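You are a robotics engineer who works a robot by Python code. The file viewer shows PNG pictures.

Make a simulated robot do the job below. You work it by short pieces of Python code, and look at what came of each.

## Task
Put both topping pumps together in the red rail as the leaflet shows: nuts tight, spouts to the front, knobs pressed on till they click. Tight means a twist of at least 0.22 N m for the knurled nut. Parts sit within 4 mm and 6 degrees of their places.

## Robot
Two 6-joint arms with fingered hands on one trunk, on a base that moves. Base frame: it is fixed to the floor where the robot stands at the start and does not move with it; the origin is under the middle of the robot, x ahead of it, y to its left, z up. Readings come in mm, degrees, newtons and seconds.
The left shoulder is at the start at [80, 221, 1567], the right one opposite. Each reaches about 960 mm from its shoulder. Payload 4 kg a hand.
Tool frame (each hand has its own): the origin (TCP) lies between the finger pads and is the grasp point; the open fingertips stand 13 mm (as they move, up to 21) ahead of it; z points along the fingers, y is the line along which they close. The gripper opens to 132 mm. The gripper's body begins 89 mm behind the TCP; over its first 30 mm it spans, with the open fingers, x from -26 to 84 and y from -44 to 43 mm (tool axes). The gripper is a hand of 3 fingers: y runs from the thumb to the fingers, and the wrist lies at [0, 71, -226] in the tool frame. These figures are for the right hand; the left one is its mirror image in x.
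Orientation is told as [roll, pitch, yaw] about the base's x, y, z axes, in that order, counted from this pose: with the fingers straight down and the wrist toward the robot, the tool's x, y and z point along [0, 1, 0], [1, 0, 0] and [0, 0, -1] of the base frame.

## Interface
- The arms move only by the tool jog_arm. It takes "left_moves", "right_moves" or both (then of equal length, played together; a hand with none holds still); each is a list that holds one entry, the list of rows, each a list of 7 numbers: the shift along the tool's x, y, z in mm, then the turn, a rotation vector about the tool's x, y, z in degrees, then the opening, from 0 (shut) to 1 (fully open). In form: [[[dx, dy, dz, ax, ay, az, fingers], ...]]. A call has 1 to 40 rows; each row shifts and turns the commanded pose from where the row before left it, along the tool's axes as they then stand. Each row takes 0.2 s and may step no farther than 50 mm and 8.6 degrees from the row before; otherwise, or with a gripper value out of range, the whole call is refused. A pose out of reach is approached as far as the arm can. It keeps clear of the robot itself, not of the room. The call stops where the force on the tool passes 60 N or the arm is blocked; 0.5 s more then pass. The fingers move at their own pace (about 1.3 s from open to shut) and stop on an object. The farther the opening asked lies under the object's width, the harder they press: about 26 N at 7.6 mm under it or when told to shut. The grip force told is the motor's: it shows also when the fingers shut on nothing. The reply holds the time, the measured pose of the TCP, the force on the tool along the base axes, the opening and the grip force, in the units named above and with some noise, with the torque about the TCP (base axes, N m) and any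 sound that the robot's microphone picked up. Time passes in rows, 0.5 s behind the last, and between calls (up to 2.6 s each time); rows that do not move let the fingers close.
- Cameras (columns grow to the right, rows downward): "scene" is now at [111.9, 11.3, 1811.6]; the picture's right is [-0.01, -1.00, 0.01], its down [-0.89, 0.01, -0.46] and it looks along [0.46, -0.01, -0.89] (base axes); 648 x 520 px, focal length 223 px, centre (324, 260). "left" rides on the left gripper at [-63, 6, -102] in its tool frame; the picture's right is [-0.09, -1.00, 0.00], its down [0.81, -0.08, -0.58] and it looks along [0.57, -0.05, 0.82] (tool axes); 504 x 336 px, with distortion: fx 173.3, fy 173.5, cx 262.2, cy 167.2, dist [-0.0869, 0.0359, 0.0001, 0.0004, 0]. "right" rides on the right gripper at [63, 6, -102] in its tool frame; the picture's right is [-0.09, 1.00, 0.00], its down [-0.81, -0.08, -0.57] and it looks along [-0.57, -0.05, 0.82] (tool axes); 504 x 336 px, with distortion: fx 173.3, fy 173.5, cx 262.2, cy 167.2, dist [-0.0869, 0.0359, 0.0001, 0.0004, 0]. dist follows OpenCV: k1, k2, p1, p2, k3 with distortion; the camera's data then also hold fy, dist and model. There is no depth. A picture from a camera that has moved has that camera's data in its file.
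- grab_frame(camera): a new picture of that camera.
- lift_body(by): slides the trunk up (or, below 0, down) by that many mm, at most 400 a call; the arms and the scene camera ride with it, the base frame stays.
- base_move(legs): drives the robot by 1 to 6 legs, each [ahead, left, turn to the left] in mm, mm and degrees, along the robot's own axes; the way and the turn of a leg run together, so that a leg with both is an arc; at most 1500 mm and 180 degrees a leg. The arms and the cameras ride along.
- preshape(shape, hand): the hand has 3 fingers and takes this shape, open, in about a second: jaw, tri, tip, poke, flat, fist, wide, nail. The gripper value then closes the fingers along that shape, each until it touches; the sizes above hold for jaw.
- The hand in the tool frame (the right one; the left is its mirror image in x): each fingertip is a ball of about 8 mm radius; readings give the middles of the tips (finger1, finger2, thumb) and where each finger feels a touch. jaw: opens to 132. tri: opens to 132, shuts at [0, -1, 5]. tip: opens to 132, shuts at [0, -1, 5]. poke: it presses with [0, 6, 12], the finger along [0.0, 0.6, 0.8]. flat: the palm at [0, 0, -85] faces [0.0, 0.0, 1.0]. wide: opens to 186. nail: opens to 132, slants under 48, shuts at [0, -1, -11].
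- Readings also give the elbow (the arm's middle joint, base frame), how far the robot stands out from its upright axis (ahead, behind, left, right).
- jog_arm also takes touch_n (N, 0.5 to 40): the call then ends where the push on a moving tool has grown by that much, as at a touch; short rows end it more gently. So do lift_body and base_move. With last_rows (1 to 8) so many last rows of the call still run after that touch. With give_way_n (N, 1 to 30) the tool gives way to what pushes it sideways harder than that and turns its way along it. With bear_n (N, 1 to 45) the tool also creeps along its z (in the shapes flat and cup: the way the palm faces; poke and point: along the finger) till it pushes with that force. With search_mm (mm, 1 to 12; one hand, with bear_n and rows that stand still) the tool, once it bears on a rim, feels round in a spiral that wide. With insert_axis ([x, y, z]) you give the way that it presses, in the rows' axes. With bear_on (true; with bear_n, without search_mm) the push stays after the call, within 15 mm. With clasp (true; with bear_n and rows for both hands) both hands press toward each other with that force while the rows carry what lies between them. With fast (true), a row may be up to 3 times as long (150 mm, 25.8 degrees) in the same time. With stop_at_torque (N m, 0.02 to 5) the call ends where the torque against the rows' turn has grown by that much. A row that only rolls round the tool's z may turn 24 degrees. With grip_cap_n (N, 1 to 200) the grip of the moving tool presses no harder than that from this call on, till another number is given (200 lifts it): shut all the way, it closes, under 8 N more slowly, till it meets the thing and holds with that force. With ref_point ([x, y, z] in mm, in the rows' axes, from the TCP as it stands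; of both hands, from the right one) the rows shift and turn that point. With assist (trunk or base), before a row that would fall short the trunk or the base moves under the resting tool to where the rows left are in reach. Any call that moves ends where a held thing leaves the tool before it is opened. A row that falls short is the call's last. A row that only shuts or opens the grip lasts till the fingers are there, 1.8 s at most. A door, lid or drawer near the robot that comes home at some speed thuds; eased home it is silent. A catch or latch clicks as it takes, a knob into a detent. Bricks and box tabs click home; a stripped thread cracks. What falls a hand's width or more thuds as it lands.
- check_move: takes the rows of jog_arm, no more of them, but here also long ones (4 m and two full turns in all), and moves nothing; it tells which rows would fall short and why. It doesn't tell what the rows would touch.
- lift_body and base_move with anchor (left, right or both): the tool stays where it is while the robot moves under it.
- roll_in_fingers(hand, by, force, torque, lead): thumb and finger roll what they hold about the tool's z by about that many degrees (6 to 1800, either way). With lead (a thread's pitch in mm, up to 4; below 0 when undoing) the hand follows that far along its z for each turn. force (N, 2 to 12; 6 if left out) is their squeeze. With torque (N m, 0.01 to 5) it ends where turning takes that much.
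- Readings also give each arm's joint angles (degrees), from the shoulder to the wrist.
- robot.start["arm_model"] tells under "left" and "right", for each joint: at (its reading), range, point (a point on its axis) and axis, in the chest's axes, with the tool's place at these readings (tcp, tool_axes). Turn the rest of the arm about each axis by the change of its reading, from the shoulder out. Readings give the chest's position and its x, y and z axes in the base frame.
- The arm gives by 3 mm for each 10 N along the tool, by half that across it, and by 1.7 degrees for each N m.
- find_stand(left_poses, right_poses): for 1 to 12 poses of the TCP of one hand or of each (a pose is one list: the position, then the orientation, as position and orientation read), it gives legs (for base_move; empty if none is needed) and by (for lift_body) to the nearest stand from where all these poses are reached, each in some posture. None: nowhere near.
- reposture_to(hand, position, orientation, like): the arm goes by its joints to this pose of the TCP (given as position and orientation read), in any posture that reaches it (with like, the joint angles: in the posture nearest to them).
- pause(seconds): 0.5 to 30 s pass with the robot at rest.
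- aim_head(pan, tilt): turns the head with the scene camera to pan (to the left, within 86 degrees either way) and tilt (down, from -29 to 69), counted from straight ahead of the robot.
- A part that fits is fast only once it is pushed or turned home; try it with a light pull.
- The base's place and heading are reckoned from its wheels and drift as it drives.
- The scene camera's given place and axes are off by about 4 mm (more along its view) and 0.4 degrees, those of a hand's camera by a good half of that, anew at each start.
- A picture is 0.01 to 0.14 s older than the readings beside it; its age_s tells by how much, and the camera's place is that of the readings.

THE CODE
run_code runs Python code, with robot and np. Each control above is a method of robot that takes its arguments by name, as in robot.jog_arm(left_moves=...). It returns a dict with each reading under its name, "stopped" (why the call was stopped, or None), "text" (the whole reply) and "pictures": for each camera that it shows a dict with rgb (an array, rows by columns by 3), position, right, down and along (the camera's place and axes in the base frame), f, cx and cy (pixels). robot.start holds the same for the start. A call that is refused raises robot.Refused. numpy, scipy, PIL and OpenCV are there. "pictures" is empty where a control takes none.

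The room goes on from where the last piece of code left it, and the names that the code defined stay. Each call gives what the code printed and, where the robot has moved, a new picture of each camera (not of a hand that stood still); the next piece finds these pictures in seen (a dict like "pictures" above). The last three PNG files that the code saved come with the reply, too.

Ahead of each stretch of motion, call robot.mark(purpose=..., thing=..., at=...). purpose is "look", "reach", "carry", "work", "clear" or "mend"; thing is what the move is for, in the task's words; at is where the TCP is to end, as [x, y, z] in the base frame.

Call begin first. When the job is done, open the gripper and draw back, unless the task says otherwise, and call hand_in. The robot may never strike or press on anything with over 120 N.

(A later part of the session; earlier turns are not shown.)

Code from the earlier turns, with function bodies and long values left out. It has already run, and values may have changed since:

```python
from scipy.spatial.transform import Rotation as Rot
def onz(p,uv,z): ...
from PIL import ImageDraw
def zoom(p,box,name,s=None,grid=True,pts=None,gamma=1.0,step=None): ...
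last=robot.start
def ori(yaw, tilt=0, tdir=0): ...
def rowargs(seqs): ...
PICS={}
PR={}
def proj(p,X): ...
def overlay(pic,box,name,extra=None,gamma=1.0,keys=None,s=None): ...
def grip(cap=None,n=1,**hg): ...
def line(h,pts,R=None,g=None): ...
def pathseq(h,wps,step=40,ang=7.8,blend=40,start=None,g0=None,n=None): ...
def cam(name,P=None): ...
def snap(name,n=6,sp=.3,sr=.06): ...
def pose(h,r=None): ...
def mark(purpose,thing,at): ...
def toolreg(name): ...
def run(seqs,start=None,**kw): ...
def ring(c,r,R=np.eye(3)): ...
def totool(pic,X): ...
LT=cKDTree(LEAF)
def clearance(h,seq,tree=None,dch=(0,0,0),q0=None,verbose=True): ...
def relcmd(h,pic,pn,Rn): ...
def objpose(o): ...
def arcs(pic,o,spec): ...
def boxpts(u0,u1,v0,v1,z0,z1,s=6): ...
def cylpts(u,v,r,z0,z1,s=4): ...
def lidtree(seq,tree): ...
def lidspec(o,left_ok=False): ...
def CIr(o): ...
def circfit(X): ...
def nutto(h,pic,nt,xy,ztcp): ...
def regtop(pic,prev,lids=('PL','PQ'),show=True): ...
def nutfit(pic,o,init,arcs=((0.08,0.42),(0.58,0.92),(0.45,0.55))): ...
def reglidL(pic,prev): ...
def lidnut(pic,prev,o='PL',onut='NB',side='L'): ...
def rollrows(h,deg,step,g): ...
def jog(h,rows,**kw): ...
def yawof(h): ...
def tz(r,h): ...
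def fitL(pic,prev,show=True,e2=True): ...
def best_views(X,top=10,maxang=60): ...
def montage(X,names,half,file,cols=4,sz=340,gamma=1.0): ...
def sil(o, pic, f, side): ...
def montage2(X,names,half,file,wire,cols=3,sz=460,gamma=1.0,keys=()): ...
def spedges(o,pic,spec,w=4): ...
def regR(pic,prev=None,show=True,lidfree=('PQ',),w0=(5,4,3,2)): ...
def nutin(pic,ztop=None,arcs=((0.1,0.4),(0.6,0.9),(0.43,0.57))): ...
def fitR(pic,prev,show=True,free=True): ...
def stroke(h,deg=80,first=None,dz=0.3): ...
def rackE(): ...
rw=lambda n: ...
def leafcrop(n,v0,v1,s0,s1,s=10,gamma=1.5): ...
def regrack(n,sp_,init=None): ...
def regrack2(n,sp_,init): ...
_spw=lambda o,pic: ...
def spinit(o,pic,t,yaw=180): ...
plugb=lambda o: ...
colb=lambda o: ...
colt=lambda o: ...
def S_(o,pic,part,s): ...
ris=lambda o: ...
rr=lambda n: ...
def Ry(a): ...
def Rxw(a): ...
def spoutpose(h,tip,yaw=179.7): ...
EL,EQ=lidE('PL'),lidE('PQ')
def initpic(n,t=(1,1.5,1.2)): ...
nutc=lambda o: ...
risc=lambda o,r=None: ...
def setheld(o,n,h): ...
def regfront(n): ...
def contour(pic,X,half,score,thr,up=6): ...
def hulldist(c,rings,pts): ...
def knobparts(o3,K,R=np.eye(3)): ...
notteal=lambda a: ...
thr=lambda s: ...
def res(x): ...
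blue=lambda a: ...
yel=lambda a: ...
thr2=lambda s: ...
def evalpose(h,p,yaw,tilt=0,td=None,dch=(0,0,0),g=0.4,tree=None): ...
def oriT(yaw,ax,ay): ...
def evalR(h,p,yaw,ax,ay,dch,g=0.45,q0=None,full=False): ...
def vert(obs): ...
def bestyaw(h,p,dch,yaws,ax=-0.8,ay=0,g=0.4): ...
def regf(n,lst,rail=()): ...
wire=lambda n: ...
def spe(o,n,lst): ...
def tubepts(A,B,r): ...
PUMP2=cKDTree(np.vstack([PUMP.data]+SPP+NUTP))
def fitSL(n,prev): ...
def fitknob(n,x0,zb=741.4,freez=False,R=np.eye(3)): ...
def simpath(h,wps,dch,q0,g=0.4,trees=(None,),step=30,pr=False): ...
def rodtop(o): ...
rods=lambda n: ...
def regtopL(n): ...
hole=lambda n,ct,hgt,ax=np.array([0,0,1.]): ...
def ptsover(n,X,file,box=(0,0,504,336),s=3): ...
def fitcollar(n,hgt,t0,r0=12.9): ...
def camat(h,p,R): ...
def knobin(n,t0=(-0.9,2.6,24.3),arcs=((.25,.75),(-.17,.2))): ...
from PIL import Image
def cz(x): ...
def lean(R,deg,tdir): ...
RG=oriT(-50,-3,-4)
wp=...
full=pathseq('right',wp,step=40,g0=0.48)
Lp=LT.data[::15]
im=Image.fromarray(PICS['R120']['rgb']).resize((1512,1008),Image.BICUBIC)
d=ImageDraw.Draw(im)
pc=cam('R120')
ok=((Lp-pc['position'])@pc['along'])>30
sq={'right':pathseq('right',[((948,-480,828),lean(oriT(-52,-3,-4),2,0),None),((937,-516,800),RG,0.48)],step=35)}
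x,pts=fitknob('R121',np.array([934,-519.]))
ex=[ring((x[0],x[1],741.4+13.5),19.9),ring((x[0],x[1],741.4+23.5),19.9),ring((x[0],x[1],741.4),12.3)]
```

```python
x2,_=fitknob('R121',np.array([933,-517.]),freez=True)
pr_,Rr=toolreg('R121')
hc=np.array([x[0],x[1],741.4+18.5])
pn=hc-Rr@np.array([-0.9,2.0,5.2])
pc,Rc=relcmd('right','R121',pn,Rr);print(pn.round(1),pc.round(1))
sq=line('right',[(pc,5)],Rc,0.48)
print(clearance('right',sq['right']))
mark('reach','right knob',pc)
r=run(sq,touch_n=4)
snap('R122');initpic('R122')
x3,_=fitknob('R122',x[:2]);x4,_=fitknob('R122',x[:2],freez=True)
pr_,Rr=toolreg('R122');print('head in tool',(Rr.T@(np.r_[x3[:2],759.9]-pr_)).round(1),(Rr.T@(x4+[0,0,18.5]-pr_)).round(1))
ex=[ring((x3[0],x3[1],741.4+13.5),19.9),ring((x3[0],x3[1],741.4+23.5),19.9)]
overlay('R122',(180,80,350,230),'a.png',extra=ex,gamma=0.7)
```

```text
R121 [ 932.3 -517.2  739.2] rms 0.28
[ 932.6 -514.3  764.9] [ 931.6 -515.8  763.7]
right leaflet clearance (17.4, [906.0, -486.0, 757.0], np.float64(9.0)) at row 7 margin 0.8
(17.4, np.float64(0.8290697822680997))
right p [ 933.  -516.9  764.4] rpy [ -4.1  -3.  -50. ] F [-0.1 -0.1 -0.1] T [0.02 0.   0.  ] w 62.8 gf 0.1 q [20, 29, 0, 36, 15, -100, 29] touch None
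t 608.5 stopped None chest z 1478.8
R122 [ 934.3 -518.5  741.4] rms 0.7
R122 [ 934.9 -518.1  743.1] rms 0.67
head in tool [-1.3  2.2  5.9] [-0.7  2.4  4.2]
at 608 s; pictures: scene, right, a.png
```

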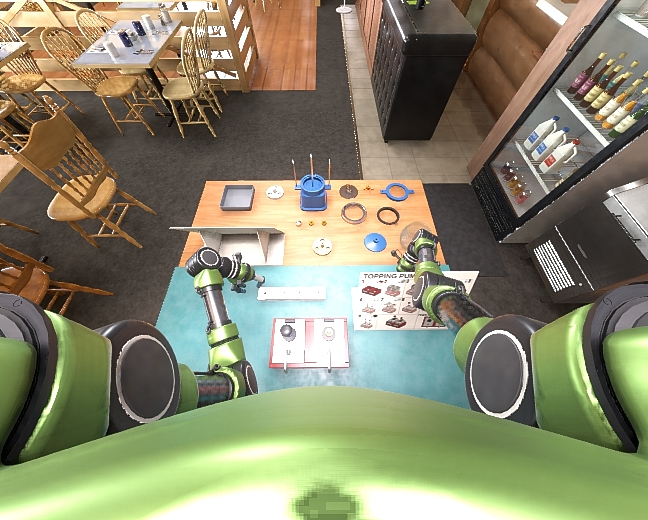

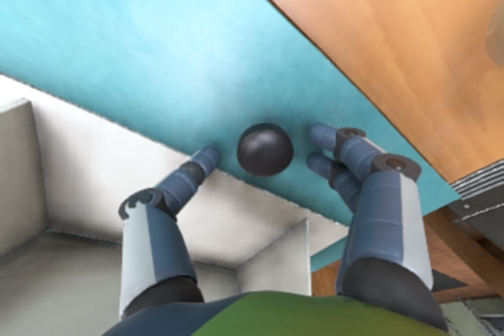

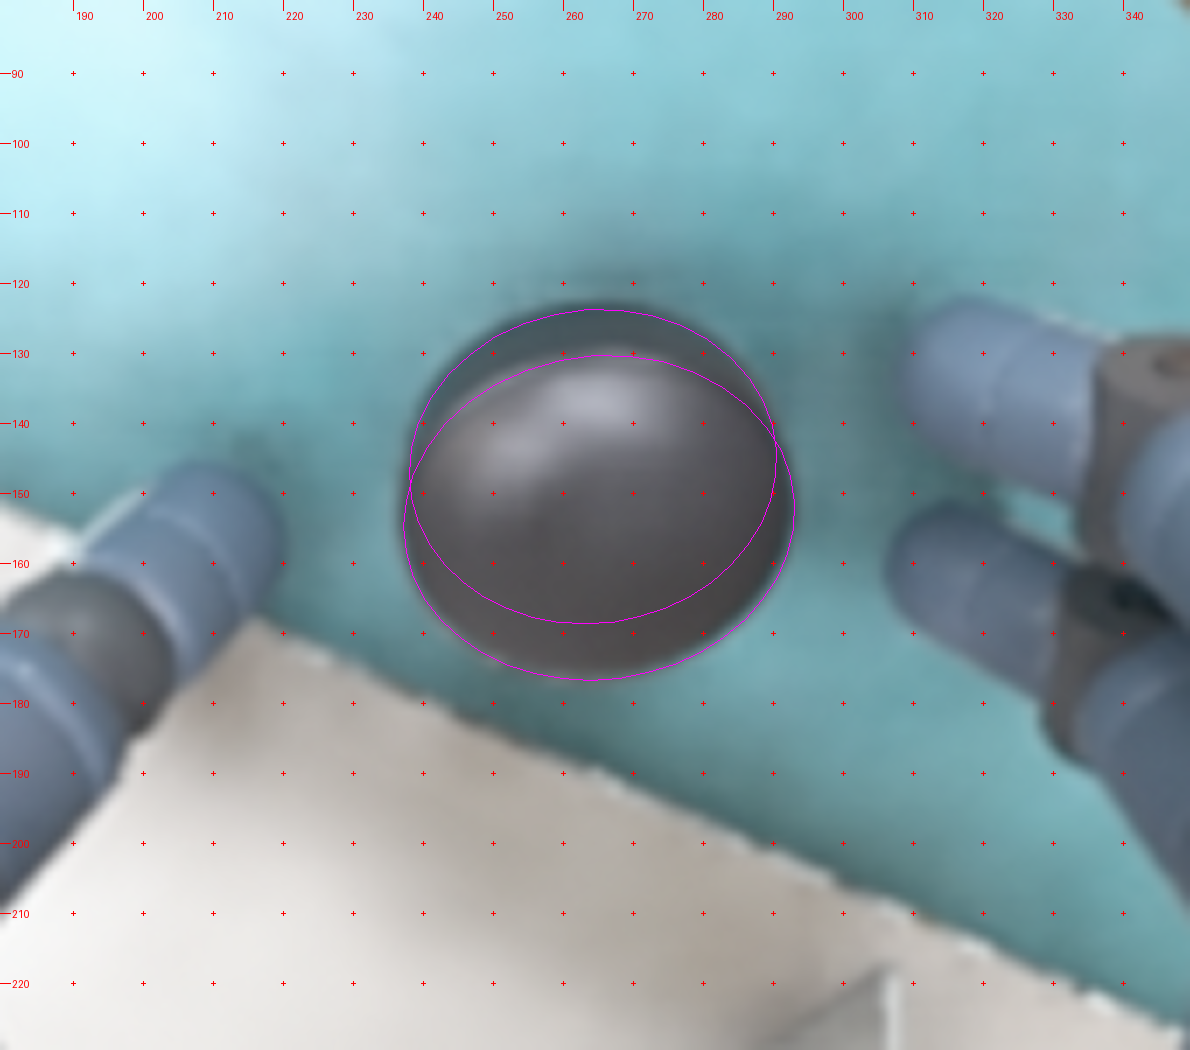

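```python
r=grip(cap=12,right=0.0)
snap('R123');initpic('R123')
pr_,Rr=toolreg('R123')
print(Rr.T@np.array([0,0,-1.]))
Image.fromarray(np.hstack([cz(PICS['R119']['rgb']),cz(PICS['R123']['rgb'])])).save('a.png')
```

```text
right p [ 933.2 -517.   764.3] rpy [ -4.1  -3.  -50. ] F [ 0.1 -0.1  0.2] T [-0.02 -0.02  0.02] w 32.5 gf 8.4 q [20, 29, 0, 36, 15, -100, 29] touch [[10.0, 19.7, 6.3], [-8.0, 18.5, 4.5], [-0.3, -17.3, 5.4]]
t 610.3 stopped None chest z 1478.8
right tips [[11.5, 24.4, 4.9], [-11.6, 24.2, 5.0], [-0.1, -23.7, 4.3]]
[ 0.07 -0.05  1.  ]
at 610 s; pictures: scene, right, a.png
```

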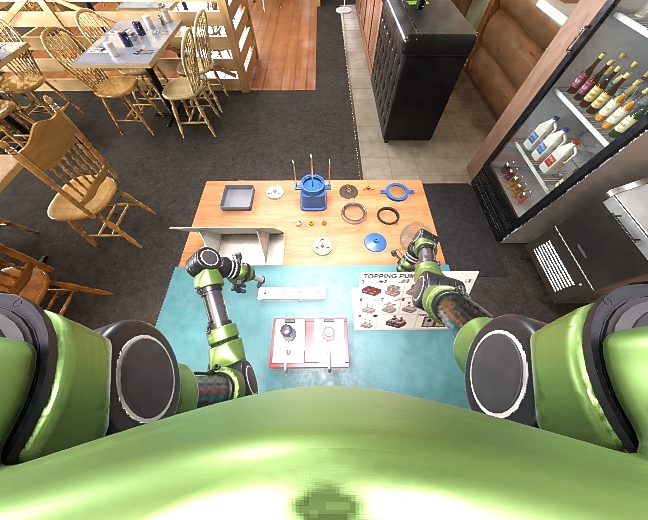

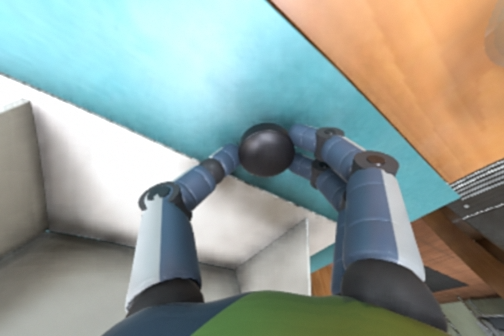

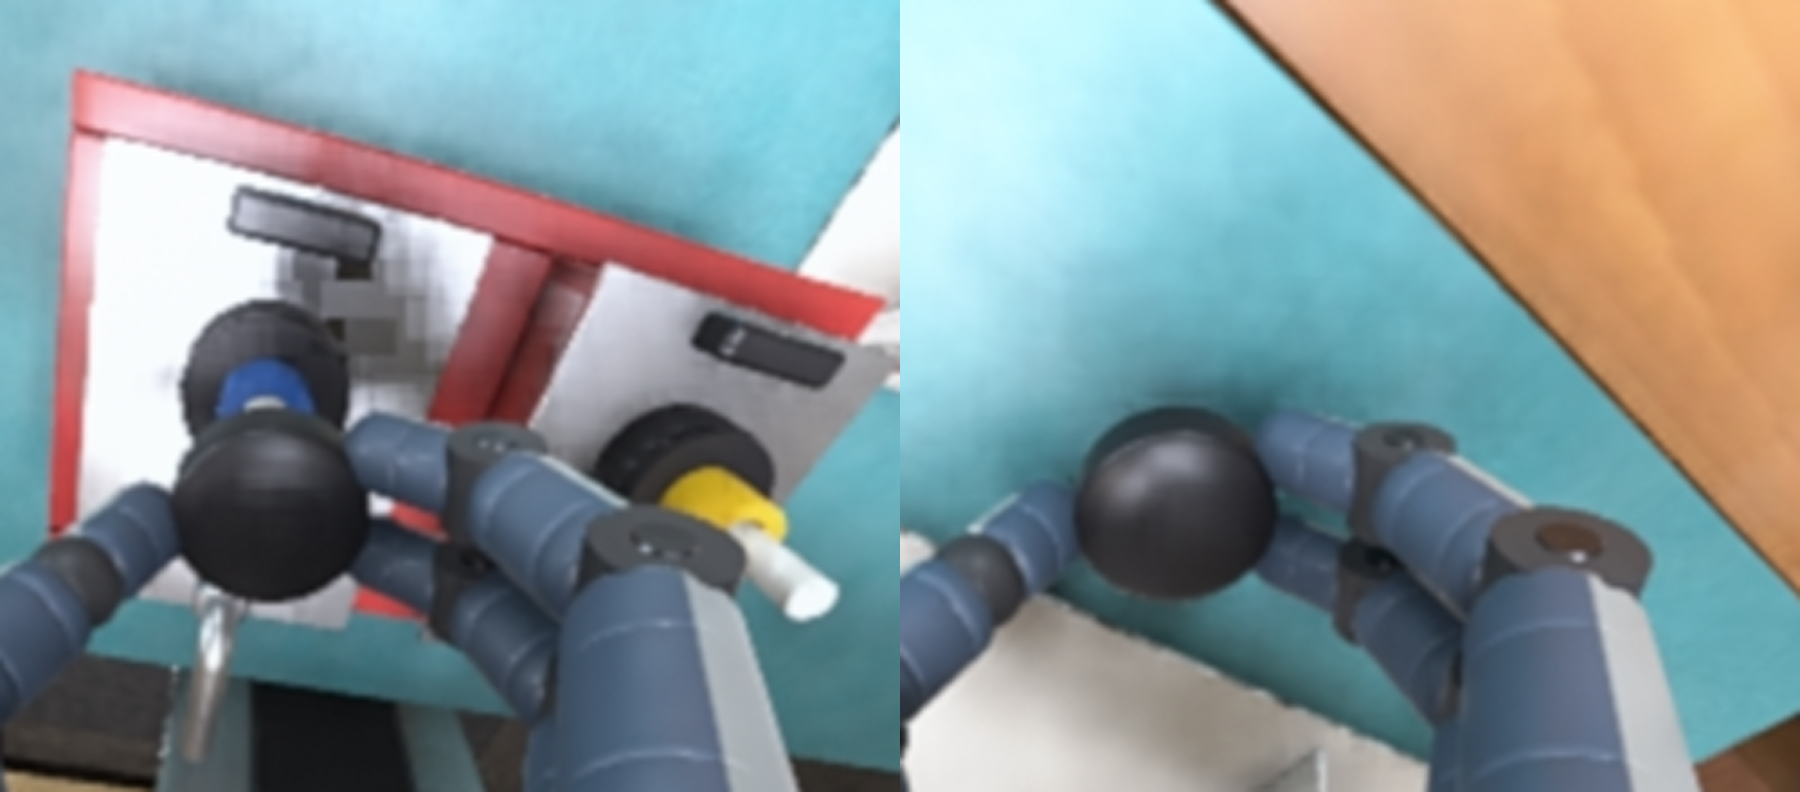

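```python
from scipy.spatial import cKDTree
kn=np.vstack([ring((660.4,-30.8,z),19.9) for z in (947,952,957)]+[ring((660.4,-30.8,963),10)])
PUMP3=cKDTree(np.vstack([PUMP2.data,kn]))
kax2=Rr.T@np.array([0,0,-1.]);kax2/=np.linalg.norm(kax2)
def upright(yaw,ax):
    R=ori(yaw);a=R@ax;rv=np.cross(a,[0,0,-1.]);rv*=np.arcsin(np.linalg.norm(rv))/max(np.linalg.norm(rv),1e-9);return Rot.from_rotvec(rv).as_matrix()@R
p,R=pose('right');q0=last['right_joint angles']
for yaw in (-50,-60,-70,-80):
    RF=upright(yaw,kax2)
    wpb=[((935,-516,800),R,None),((948,-480,828),lean(oriT(-52,-3,-4),2,0),None),((950,-340,865),lean(ori(-57),3,0),None),((915,-185,935),lean(ori(-63),2,0),None),((790,-150,990),None,None),((690,-170,990),RF,None),((659.5,-175,978),RF,0.0)]
    print(yaw,simpath('right',[(p,R,0.25)]+wpb[:-1]+[((659.5,-175,978),RF,0.25),((659.5,-175,956),RF,0.25)],(0,0,0),q0,g=0.25,trees=(None,PUMP3),pr=(yaw==-60)))
```

```text
-50 (array([-2., 40., 25., 10.]), array([20,  0,  0, 23]), [-38, -14, 0, 124, 40, -110, 104])
[ 934. -516.  782.] [19, 29, 0, 40, 15, -103, 32] [ 12.  40.  25. 266.]
[ 939. -504.  809.] [18, 26, 0, 51, 17, -109, 35] [  6.  51.  35. 259.]
[ 946. -480.  825.] [15, 23, 0, 58, 20, -111, 40] [  4.  58.  42. 247.]
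[ 948. -452.  835.] [13, 21, 0, 62, 23, -112, 44] [  3.  62.  46. 232.]
[ 949. -423.  843.] [10, 20, 0, 66, 26, -112, 49] [  3.  66.  48. 217.]
[ 949. -394.  851.] [7, 18, 0, 69, 29, -111, 53] [  4.  69.  49. 205.]
[ 949. -365.  859.] [5, 17, 0, 71, 32, -111, 57] [  4.  71.  47. 197.]
[ 947. -337.  868.] [2, 16, 0, 75, 34, -110, 61] [  5.  75.  44. 191.]
[ 943. -309.  879.] [-1, 15, 0, 78, 36, -109, 66] [  6.  78.  42. 188.]
[ 937. -282.  891.] [-5, 14, 0, 81, 37, -109, 71] [  6.  81.  40. 186.]
[ 931. -256.  903.] [-8, 14, 0, 84, 38, -108, 77] [  7.  84.  43. 186.]
[ 925. -229.  915.] [-11, 14, 0, 86, 39, -107, 82] [  8.  86.  55. 185.]
[ 917. -203.  928.] [-14, 13, 0, 88, 40, -106, 86] [  9.  88.  66. 182.]
[ 899. -183.  941.] [-18, 12, 0, 92, 40, -106, 91] [  9.  92.  61. 170.]
[ 873. -173.  953.] [-20, 10, 0, 98, 40, -108, 95] [  7.  98.  50. 152.]
[ 847. -166.  965.] [-22, 7, 0, 103, 41, -109, 99] [  6. 103.  47. 135.]
[ 820. -159.  977.] [-25, 5, 0, 108, 41, -110, 103] [  5. 108.  57. 121.]
[ 792. -155.  986.] [-28, 2, 0, 112, 41, -111, 106] [  4. 112.  74. 109.]
[ 762. -156.  990.] [-30, -1, 0, 117, 41, -112, 109] [  3. 117.  88.  90.]
[ 733. -161.  990.] [-32, -4, 0, 121, 41, -112, 111] [  3. 121. 101.  64.]
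[ 703. -167.  990.] [-34, -8, 0, 124, 40, -111, 113] [  4. 124. 118.  42.]
[ 674. -173.  984.] [-36, -12, 0, 127, 40, -109, 114] [  6. 127. 134.  27.]
[ 660. -175.  968.] [-38, -15, 0, 127, 39, -106, 113] [  9. 127. 137.  15.]
[ 660. -175.  956.] [-38, -16, 0, 125, 38, -104, 111] [ 11. 125. 132.  10.]
-60 (array([ 3., 40., 25., 10.]), array([18,  0,  0, 23]), [-38, -16, 0, 125, 38, -104, 111])
-70 (array([ 3., 40., 25.,  9.]), array([ 4,  0,  0, 23]), [-38, -18, 0, 127, 37, -98, 118])
-80 (array([ 3., 40., 25.,  9.]), array([ 4,  0,  0, 23]), [-38, -19, 0, 128, 34, -92, 126])
at 610 s; pictures: none, as the robot has not moved
```

```python
RF=upright(-69,kax2)
wpb=[((935,-516,800),R,None),((948,-480,828),lean(oriT(-52,-3,-4),2,0),None),((950,-340,865),lean(ori(-57),3,0),None),((915,-185,935),lean(ori(-64),2,0),None),((790,-150,990),ori(-70),None),((690,-170,990),None,None),((659.5,-175,978),RF,0.0)]
sq={'right':pathseq('right',wpb,step=35,g0=0.0)}
print(clearance('right',sq['right']),clearance('right',sq['right'],PUMP3));print(robot.check_move(**rowargs(sq))['text'])
mark('carry','right knob',(659.5,-175,957))
r=run(sq)
snap('R124');snap('S124');snap('L124',n=10)
Image.fromarray(PICS['R124']['rgb']).resize((1260,840),Image.BICUBIC).save('a.png')
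```

```text
right leaflet clearance (25.4, [885.0, -517.0, 1064.0], np.float64(40.0)) at row 0 margin 3.2
right leaflet clearance (17.7, [656.0, -168.0, 973.0], np.float64(9.0)) at row 20 margin 3.2
(25.4, np.float64(3.1803647225734153)) (17.7, np.float64(3.1803647225734153))
every row is in reach
right fingertips at the last pose, as now bent (base frame): [[707.0, 7.0, 973.0], [687.0, -7.0, 975.0], [668.0, 39.0, 972.0]]
right p [ 659.9 -174.   977.6] rpy [ -4.1  -2.8 -69.1] F [ 0.7 -0.4  0.1] T [-0.01 -0.01 -0.04] w 32.2 gf 11.6 q [-38, -19, 0, 131, 37, -100, 119] touch [[10.6, 20.2, 5.1], [-7.8, 20.1, 4.3], [0.4, -16.6, 4.8]]
t 615.7 stopped None chest z 1480.3
at 616 s; pictures: scene, right, a.png
```

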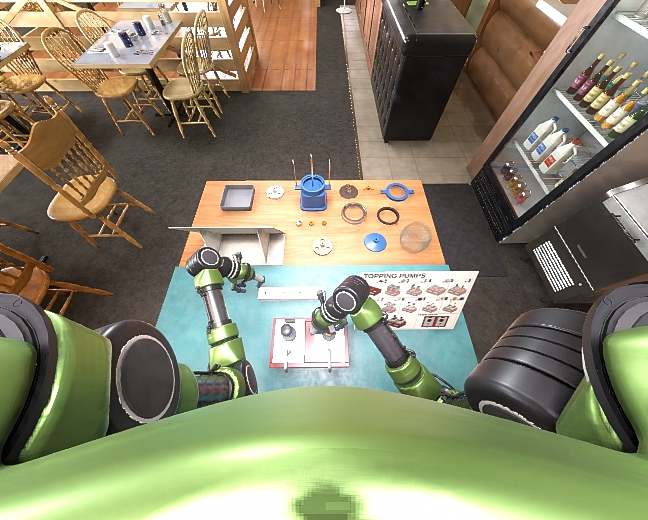

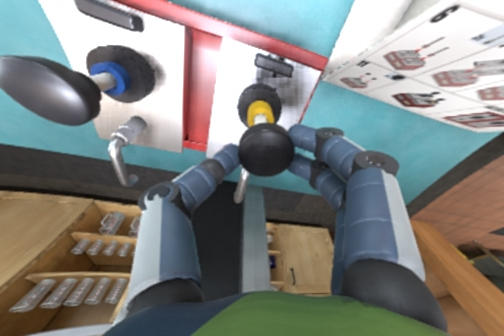

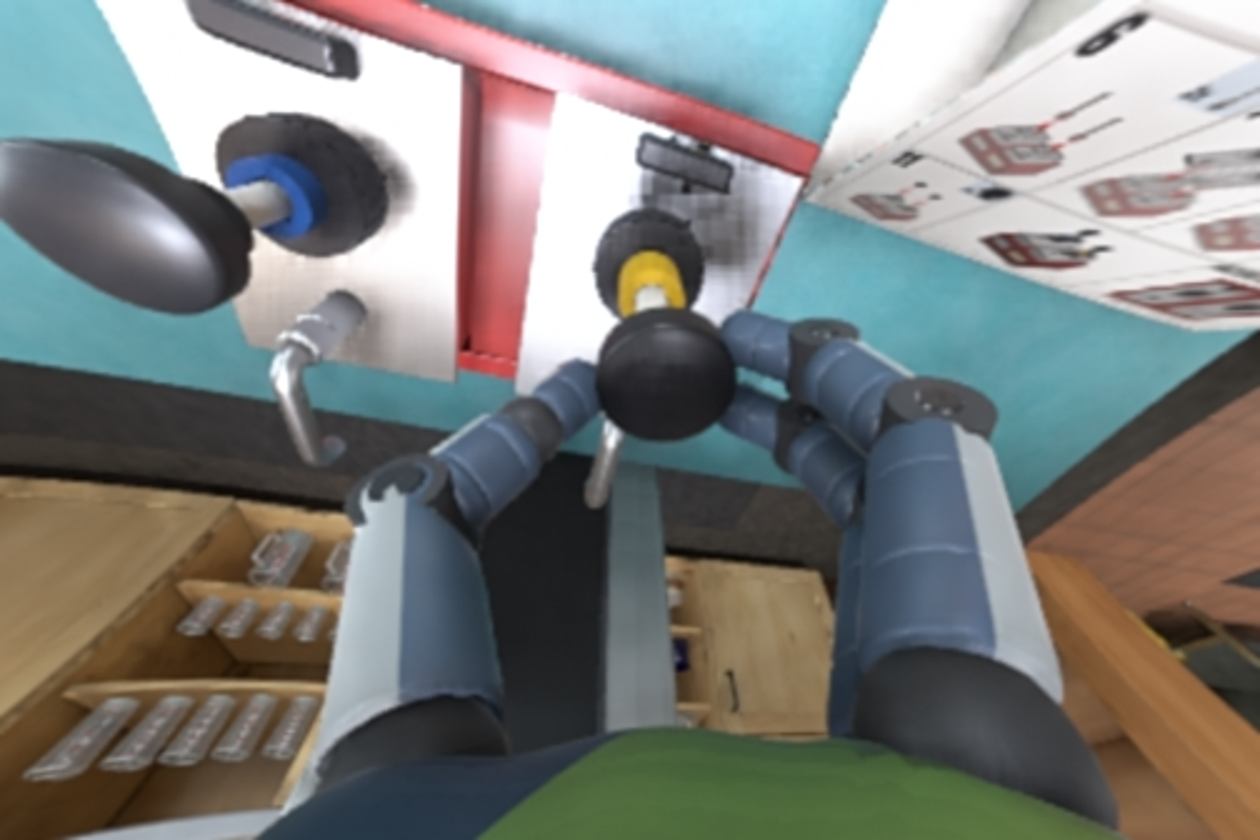

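```python
initpic('R124')
ks=regf('R124',[(EQ[0],.05,.95,14),(EQ[3],.03,.95,16),(EQ[1],.05,.4,6),(EL[1],.05,.95,14),(EL[2],.03,.5,8),(EL[0],.6,.97,6)],rail=[(2,.03,.6,16,'teal')])
w0=totool('R124',(0.3,1.5,24.3))[0]
k2,b_,a_=knobin('R124',t0=(0.3,1.5,24.3));print(b_.round(1),a_.round(3),[round(PR['KB'+c],1) for c in 'uvhxy'],kax2.round(3))
ex=[ring((660.5,-173.8,z),5.9) for z in (915,945)]+[ring((660.4,-30.8,934.2+z),19.9) for z in (13.5,23.5)]+[ring((660.4,-30.8,934.2),12.3)]
overlay('R124',(0,0,340,220),'a.png',gamma=0.7,extra=ex)
overlay('R124',(220,70,310,185),'b.png',gamma=0.6,extra=ex)
zoom(PICS['L124'],(380,220,504,336),'c.png',s=9,gamma=0.7)
```

```text
rms px {}
R124 [-0.03, 2.12, 1.06, 0.16, -0.01, -0.1] [ 660.1 -171.8  978.5]
KBu=659.56±0.41  KBv=-175.69±0.31  KBh=954.47±0.47  KBx=-1.61±0.88  KBy=3.80±0.92  kbr=19.79±0.14
rms px {}
[-0.2  2.3 24.2] [ 0.   -0.02  1.  ] [659.6, -175.7, 954.5, -1.6, 3.8] [ 0.07 -0.05  1.  ]
at 616 s; pictures: a.png, b.png, c.png
```

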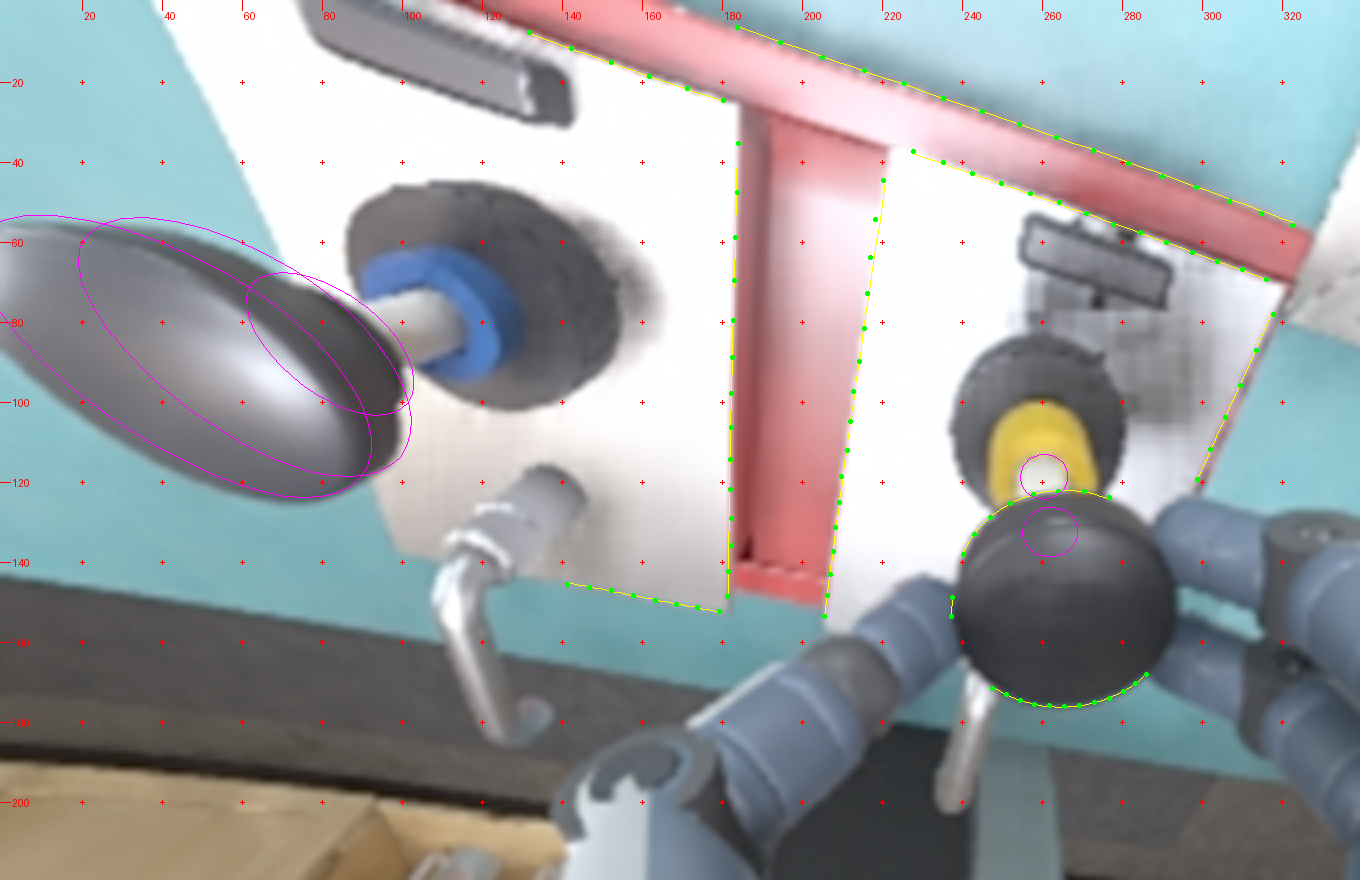

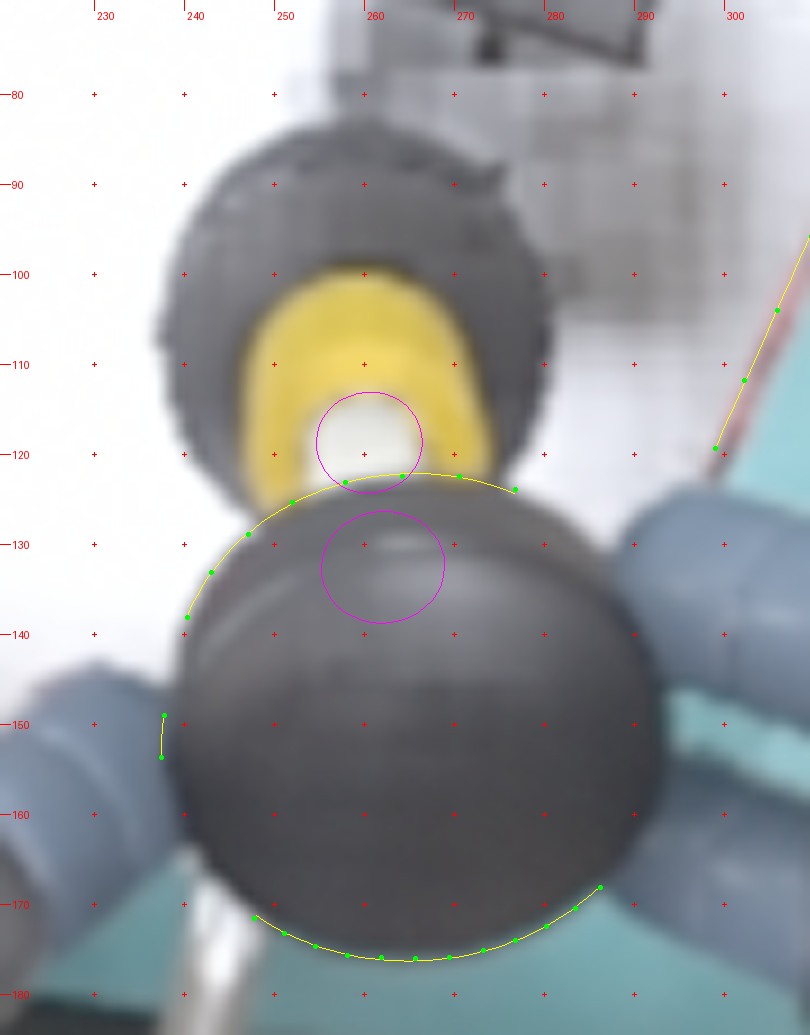

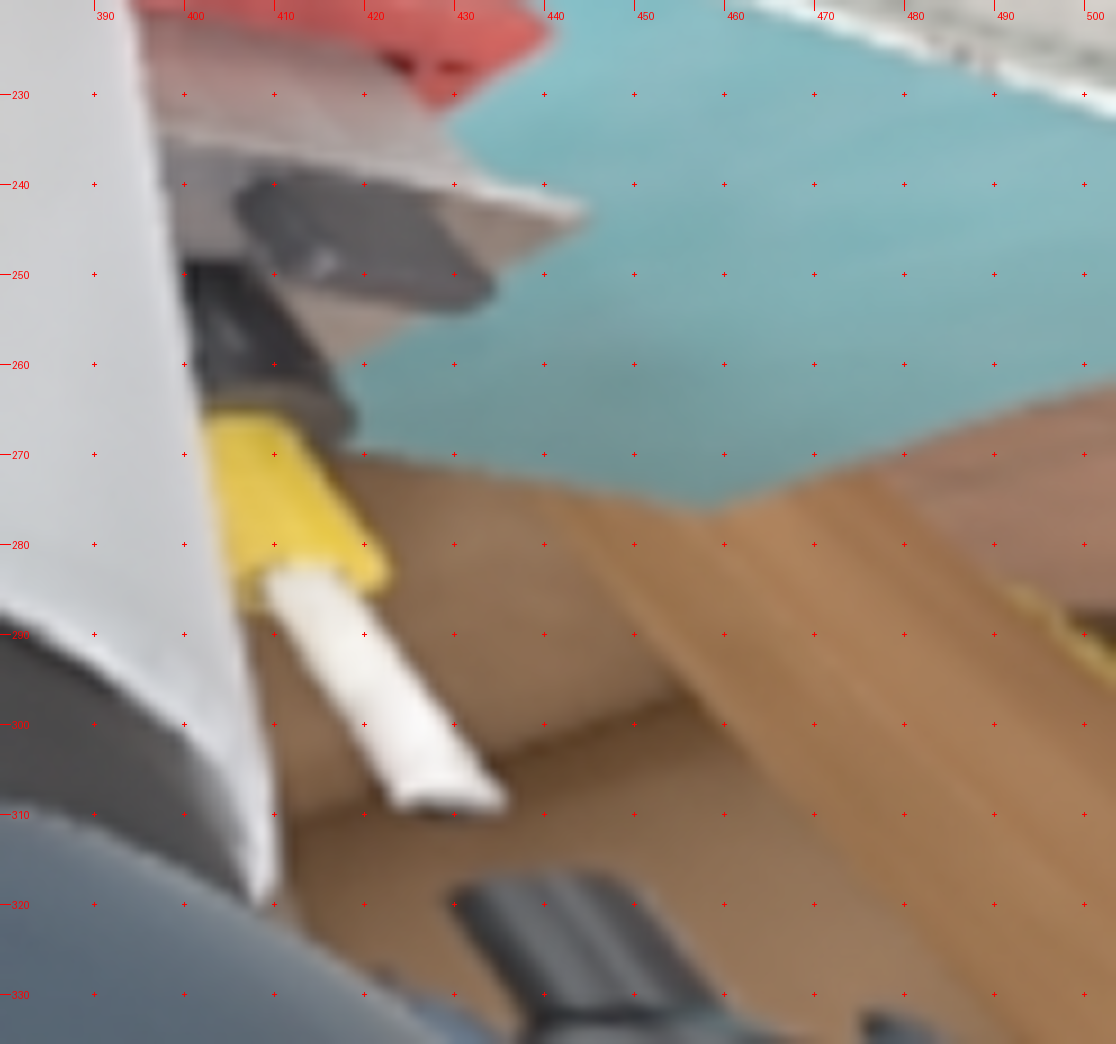

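```python
def edges_row(img,row,c0,c1,fn):
    v=fn(img[row,c0:c1].astype(float));return v
im=PICS['L124']['rgb'].astype(float)
np.set_printoptions(linewidth=220,suppress=True)
for row in (290,295,300,305,307): print(row,im[row,408:440,2].astype(int))
for row in range(314,336,2): print(row,(im[row,424:464,0]-im[row,424:464,2]).astype(int))
im=PICS['R124']['rgb'].astype(float)
for row in range(112,124,1): print(row,im[row,248:272,2].astype(int))
```

```text
290 [ 44  39  38  56 116 165 192 207 218 223 226 229 222 193 144  83  53  49  49  50  50  49  50  50  50  51  51  51  51  51  51  50]
295 [ 80  49  45  44  44  46  66 116 168 203 219 224 227 228 229 230 223 187 128  68  48  48  50  50  48  48  48  49  49  50  50  49]
300 [133  72  50  49  50  50  51  51  50  53  78 136 177 200 216 226 235 242 246 243 223 174  87  44  40  42  44  44  44  43  43  41]
305 [192 159  84  46  42  43  42  41  40  41  39  37  45  80 145 184 207 219 227 234 238 234 223 209 178  97  38  18  19  21  21  22]
307 [205 187  97  41  37  40  39  38  37  37  37  34  30  24  52 124 196 218 215 211 211 211 210 208 202 192 148  88  39  24  24  25]
314 [46 47 48 48 48 48 49 49 49 48 49 48 48 48 47 47 47 48 49 49 49 51 51 52 52 52 54 54 54 54 55 55 55 56 57 57 57 57 57 57]
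316 [48 48 49 49 49 49 47 46 42 38 35 34 34 34 33 31 30 29 30 30 32 33 35 39 42 46 49 52 54 56 56 56 56 57 57 57 58 58 58 58]
318 [49 51 51 50 46 40 32 25 18 12  6  3  3  4  4  4  3  3  3  3  4  6  8 12 16 21 29 37 46 53 56 57 57 58 57 58 58 58 58 58]
320 [50 51 51 49 42 31 18  7  1 -2 -4 -5 -5 -6 -5 -4 -4 -5 -4 -4 -4 -3 -2  0  1  3  8 17 29 41 50 55 58 58 58 59 58 59 59 59]
322 [51 52 52 52 48 40 29 15  5 -1 -3 -3 -4 -5 -4 -5 -4 -4 -5 -4 -4 -4 -3 -2 -2  0  2  4 11 21 34 45 53 57 59 59 59 59 60 60]
324 [52 52 53 54 53 50 44 32 19  7  1 -2 -3 -3 -4 -5 -5 -6 -5 -5 -5 -4 -4 -4 -3 -2 -1  0  2  6 14 27 40 51 57 59 60 60 60 60]
326 [48 51 53 53 54 54 53 48 39 27 15  5  0 -3 -3 -4 -5 -6 -6 -5 -5 -4 -4 -4 -4 -4 -3 -2 -1  1  4 11 23 37 49 55 59 60 60 60]
328 [30 38 45 49 51 52 53 54 52 46 34 20  8  2 -1 -3 -4 -5 -6 -6 -5 -4 -4 -4 -5 -5 -5 -3 -2 -2  0  3  9 17 29 41 51 57 60 61]
330 [ 6  9 12 15 20 26 35 43 50 53 49 40 26 13  4  0 -2 -4 -5 -5 -6 -5 -5 -4 -4 -4 -5 -5 -4 -4 -4 -2 -2  1  7 17 31 44 54 58]
332 [ -9 -12 -18 -21 -20 -15  -7   4  18  32  43  44  38  25  13   4   0  -3  -4  -4  -4  -4  -4  -3  -3  -4  -5  -6  -7  -8  -8  -9 -10 -12 -11  -9  -1  13  26  37]
334 [-12 -12 -14 -18 -23 -27 -29 -28 -21  -9   5  17  22  18  10   3  -1  -3  -4  -4  -4  -5  -5  -5  -5  -5  -4  -5  -5  -5  -6  -8  -9 -11 -12 -13 -14 -10  -4   2]
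112 [72 71 61 53 51 52 54 57 60 66 72 77 79 78 72 69 62 54 51 51 52 56 62 59]
113 [ 74  69  59  50  48  52  58  64  68  75  91 105 112 109  96  83  70  60  53  50  48  53  62  64]
114 [ 74  68  56  49  48  55  66  78  87  96 116 136 147 144 127 104  87  76  60  51  46  48  60  67]
115 [ 72  64  53  47  50  60  74  96 124 151 166 176 179 176 166 150 129 103  74  54  44  42  52  62]
116 [ 71  62  52  48  52  67  89 130 170 192 199 198 199 197 190 182 163 130  93  62  44  39  44  54]
117 [ 70  60  52  49  57  79 115 166 202 211 210 210 209 207 203 197 183 150 106  70  48  39  41  48]
118 [ 71  60  52  51  61  90 139 188 215 218 215 214 214 212 210 208 196 163 111  74  54  42  40  43]
119 [ 72  60  49  50  59  89 147 197 220 220 216 215 216 216 216 216 208 177 120  74  50  42  38  42]
120 [ 74  60  50  50  58  85 145 197 222 223 220 220 222 224 222 222 214 189 137  86  56  47  42  45]
121 [ 77  61  51  50  58  85 145 199 226 228 227 227 226 224 218 213 202 180 140  95  64  56  54  55]
122 [ 80  64  52  52  61  91 150 203 225 222 217 211 204 196 186 177 164 144 120  88  66  62  62  64]
123 [ 84  71  59  57  68  98 151 194 203 181 159 138 123 115 110 105  99  90  80  66  56  52  52  52]
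at 616 s; pictures: none, as the robot has not moved
```

```python
initpic('L124',(1,1.3,1))
pl=cam('L124');C=pl['position'];d=np.array([660.6,-173.4,0])-C*[1,1,0];D=np.linalg.norm(d);d/=D;nrm=np.array([-d[1],d[0],0]);print(C.round(1),d.round(2),nrm.round(2))
def rayd(p,uv):
    X=onz(p,uv,p['position'][2]-100);X=np.array(X).reshape(3)-p['position'];return X/np.linalg.norm(X)
def cross(prof,c0,lev):
    out=[]
    for i in range(len(prof)-1):
        if (prof[i]-lev)*(prof[i+1]-lev)<0: out.append(c0+i+(lev-prof[i])/(prof[i+1]-prof[i]))
    return out
im=PICS['L124']['rgb'].astype(float)
def lat(uv):
    a=rayd(pl,uv);t=D/(a@d);X=C+a*t;return (X-np.array([660.6,-173.4,0]))@nrm,X[2]
for row in range(286,308,2):
    c=cross(im[row,408:440,2],408,130)
    c=[q for q in c if q>409.5] if row>=298 else c
    if len(c)>=2:
        A,B=lat((c[-2],row)),lat((c[-1],row));print('rod',row,np.round([A[0],B[0],(A[0]+B[0])/2,A[1],B[1]],1))
for row in range(319,331,1):
    c=cross(im[row,424:464,0]-im[row,424:464,2],424,25)
    if len(c)>=2:
        A,B=lat((c[-2],row)),lat((c[-1],row));print('stem',row,np.round([A[0],B[0],(A[0]+B[0])/2,A[1],B[1]],1))
po,Ro=objpose('KB');hc=po+18.5*Ro[:,2];print('head centre',hc.round(1),'lat',((hc-np.array([660.6,-173.4,0]))@nrm).round(2),'bottom if tool-aligned lat',((po-np.array([660.6,-173.4,0]))@nrm).round(2))
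# rod in right picture
pr=cam('R124');imr=PICS['R124']['rgb'].astype(float)
for row in (118,119,120,121):
    c=cross(imr[row,248:272,2],248,135);print(row,np.round(c,2),np.mean(c).round(2))
for v in (-173.8,-173.2):
    print(v,proj(pr,np.array([[660.6,v,915],[660.6,v,920],[660.6,v,945]])).round(2).tolist())
```

```text
[ 891.7  139.  1025. ] [-0.59 -0.8   0.  ] [ 0.8  -0.59  0.  ]
rod 286 [ -6.6   5.3  -0.7 917.1 919.5]
rod 288 [ -6.7   5.4  -0.6 919.8 922.1]
rod 290 [ -6.5   5.5  -0.5 922.5 924.6]
rod 292 [ -6.6   5.5  -0.5 925.  927.1]
rod 294 [ -6.9   5.5  -0.7 927.5 929.5]
rod 298 [ -6.5   5.8  -0.4 932.4 934.2]
rod 300 [ -6.4   5.7  -0.4 934.8 936.4]
rod 302 [ -6.6   5.5  -0.6 937.1 938.6]
rod 304 [ -6.8   5.4  -0.7 939.3 940.8]
rod 306 [ -6.9   5.2  -0.8 941.5 942.8]
stem 319 [ -8.5  13.    2.2 954.5 955.7]
stem 320 [ -9.6  13.    1.7 955.3 956.5]
stem 321 [-10.   13.    1.5 956.3 957.4]
stem 322 [-10.2  13.    1.4 957.2 958.2]
stem 323 [-10.3  13.1   1.4 958.1 959. ]
stem 324 [-10.3  13.    1.3 959.  959.9]
stem 325 [-10.2  12.9   1.4 959.9 960.7]
stem 326 [-10.   12.7   1.3 960.8 961.4]
stem 327 [-10.   12.6   1.3 961.6 962.2]
stem 328 [ -9.9  12.6   1.4 962.5 963. ]
stem 329 [ -9.9  12.7   1.4 963.3 963.8]
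stem 330 [ -9.9  12.9   1.5 964.2 964.5]
head centre [ 660.5 -174.8  972.9] lat 0.75 bottom if tool-aligned lat 0.53
118 [253.92 265.54] 259.73
119 [253.79 265.74] 259.76
120 [253.83 266.04] 259.94
121 [253.83 266.11] 259.97
-173.8 [[260.57, 118.69], [260.8, 120.72], [262.11, 132.57]]
-173.2 [[259.99, 118.54], [260.2, 120.58], [261.44, 132.41]]
at 616 s; pictures: none, as the robot has not moved
```

```python
p,R=pose('right')
tgt=p+np.array([-0.9,1.5,-6.0])
r=run(line('right',[(tgt,3.5)],R,0.0))
snap('R125');snap('L125',n=10)
initpic('R125');initpic('L125',(1,1.3,1))
ks=regf('R125',[(EQ[0],.05,.95,14),(EQ[3],.03,.95,16),(EQ[1],.05,.4,6),(EL[1],.05,.95,14),(EL[2],.03,.5,8),(EL[0],.6,.97,6)],rail=[(2,.03,.6,16,'teal')])
k2,b_,a_=knobin('R125',t0=(0.3,1.5,24.3));po,Ro=objpose('KB');print('head',(po+18.5*Ro[:,2]).round(1))
def sideview(n,rr=range(290,308,4),sr=range(312,330,2)):
    global pl,C
    pl=cam(n);C=pl['position'];im=PICS[n]['rgb'].astype(float)
    for row in rr:
        c=cross(im[row,408:440,2],408,130);c=[q for q in c if q>409.5] if row>=298 else c
        if len(c)>=2: A,B=lat((c[-2],row)),lat((c[-1],row));print('rod',row,np.round([A[0],B[0],(A[0]+B[0])/2,A[1],B[1]],1))
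    for row in sr:
        c=cross(im[row,420:464,0]-im[row,420:464,2],420,25)
        if len(c)>=2: A,B=lat((c[-2],row)),lat((c[-1],row));print('stem',row,np.round([A[0],B[0],(A[0]+B[0])/2,A[1],B[1]],1))
sideview('L125')
zoom(PICS['L125'],(380,260,480,336),'c.png',s=10,gamma=0.7)
```

```text
right p [ 658.4 -174.4  971.4] rpy [ -4.   -2.8 -69. ] F [-0.4  0.2 -0.1] T [ 0.01 -0.    0.  ] w 32.2 gf 12.0 q [-38, -19, 0, 130, 37, -100, 119] touch [[10.9, 20.4, 5.1], [-8.4, 19.7, 4.3], [0.1, -16.7, 4.7]]
t 616.7 stopped None chest z 1480.3

rms px {}
R125 [0.34, 2.97, 1.49, 0.19, -0.05, -0.04] [ 659.  -171.2  972.6]
KBu=658.38±0.41  KBv=-175.08±0.31  KBh=948.58±0.47  KBx=-1.75±0.88  KBy=3.76±0.92  kbr=19.76±0.14
rms px {}
head [ 659.3 -174.1  967. ]
rod 290 [ -6.5   5.4  -0.6 922.5 924.6]
rod 294 [ -6.8   5.6  -0.6 927.5 929.5]
rod 298 [ -6.3   5.8  -0.3 932.4 934.2]
rod 302 [ -6.4   5.2  -0.6 937.1 938.6]
rod 306 [ -6.9   4.6  -1.1 941.5 942.8]
stem 312 [ -8.8  11.4   1.3 947.6 949.3]
stem 316 [-11.4  11.7   0.1 951.4 953. ]
stem 318 [-11.4  11.6   0.1 953.3 954.7]
stem 320 [-11.5  11.6   0.  955.2 956.5]
stem 322 [-11.5  11.6   0.  957.1 958.2]
stem 324 [-11.2  11.7   0.2 958.9 959.8]
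stem 326 [-15.1  12.2  -1.4 960.5 961.4]
at 617 s; pictures: scene, right, c.png
```

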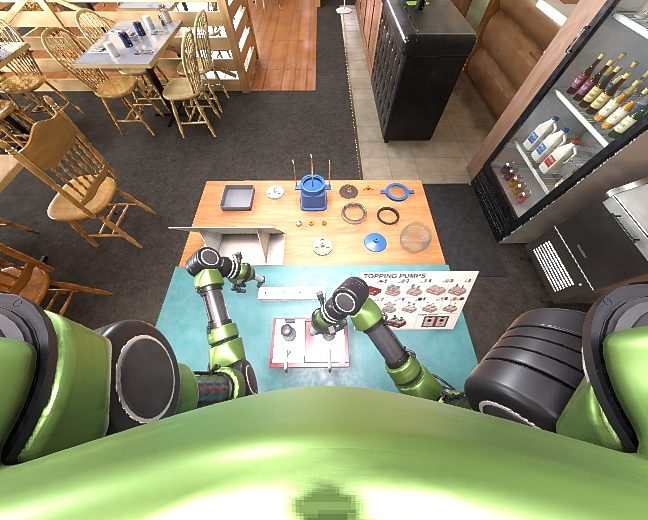

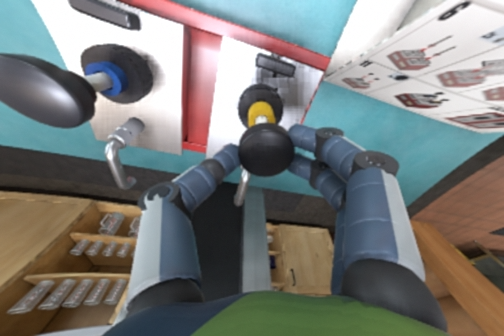

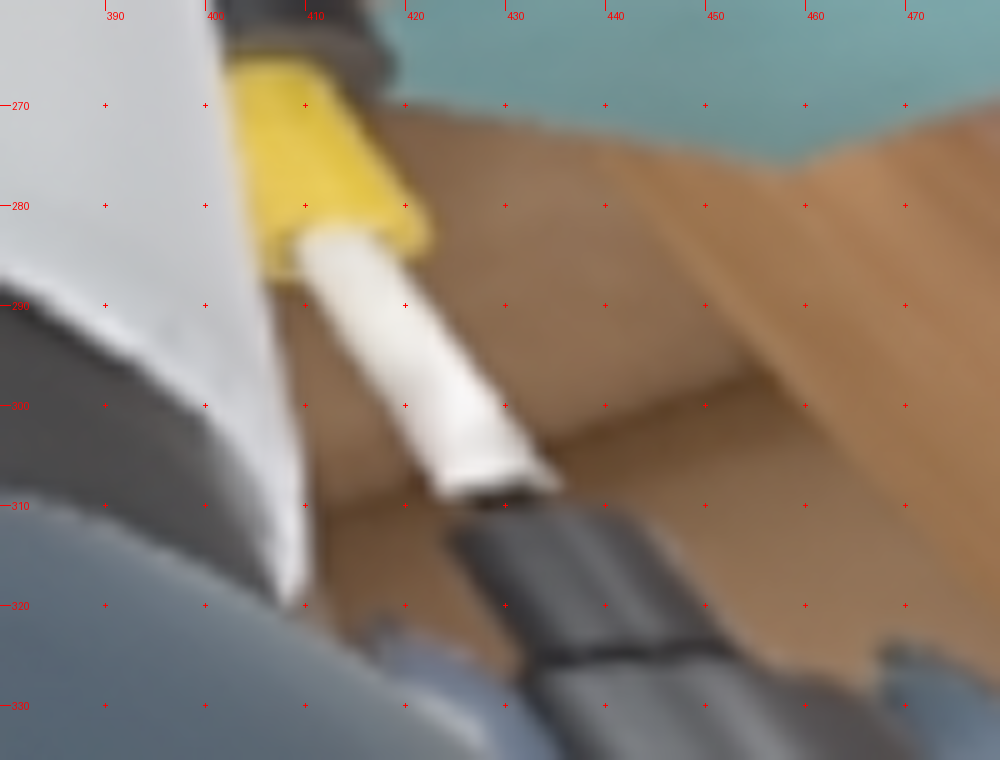

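```python
p,R=pose('right')
mark('work','right knob: press on',p+[0,0.6,-14.5])
sq=line('right',[(p+[-0.1,0.6,-1.0],1.5),(p+[-0.1,0.6,-20.5],1.5)],R,0.0)
r=run(sq,touch_n=5)
snap('R126');snap('L126',n=10);initpic('R126');initpic('L126',(1,1.3,1))
ks=regf('R126',[(EQ[0],.05,.95,14),(EQ[3],.03,.95,16),(EQ[1],.05,.4,6),(EL[1],.05,.95,14),(EL[2],.03,.5,8),(EL[0],.75,.97,4)],rail=[(2,.03,.55,16,'teal')])
k2,b_,a_=knobin('R126',t0=(0.3,1.5,24.3));po,Ro=objpose('KB');print('head',(po+18.5*Ro[:,2]).round(1))
zoom(PICS['L126'],(380,260,480,336),'c.png',s=10,gamma=0.7)
```

```text
right p [ 658. -172.  956.] rpy [ -4.   -2.8 -69. ] F [-0.9 -0.8  3.2] T [-0.02 -0.03  0.01] w 31.4 gf 12.6 q [-38, -20, 0, 128, 37, -97, 117] touch [[10.3, 19.8, 5.5], [-8.0, 19.2, 5.2], [-0.2, -16.7, 6.0]]
t 619.9 stopped stopped in row 14 (right hand): the force on the tool changed by as much as was asked; the commanded pose now lies on the row's line, as far along as the tool got chest z 1480.3
  > heard: snap

rms px {'R126_2x': 0.85}
R126 [0.04, 1.7, 1.03, 0.21, -0.08, 0.01] [ 658.4 -170.   956.7]
KBu=657.79±0.41  KBv=-173.97±0.31  KBh=932.73±0.47  KBx=-1.75±0.87  KBy=3.78±0.92  kbr=19.84±0.14
rms px {}
head [ 658.7 -173.   951.2]
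at 620 s; pictures: scene, right, c.png
```

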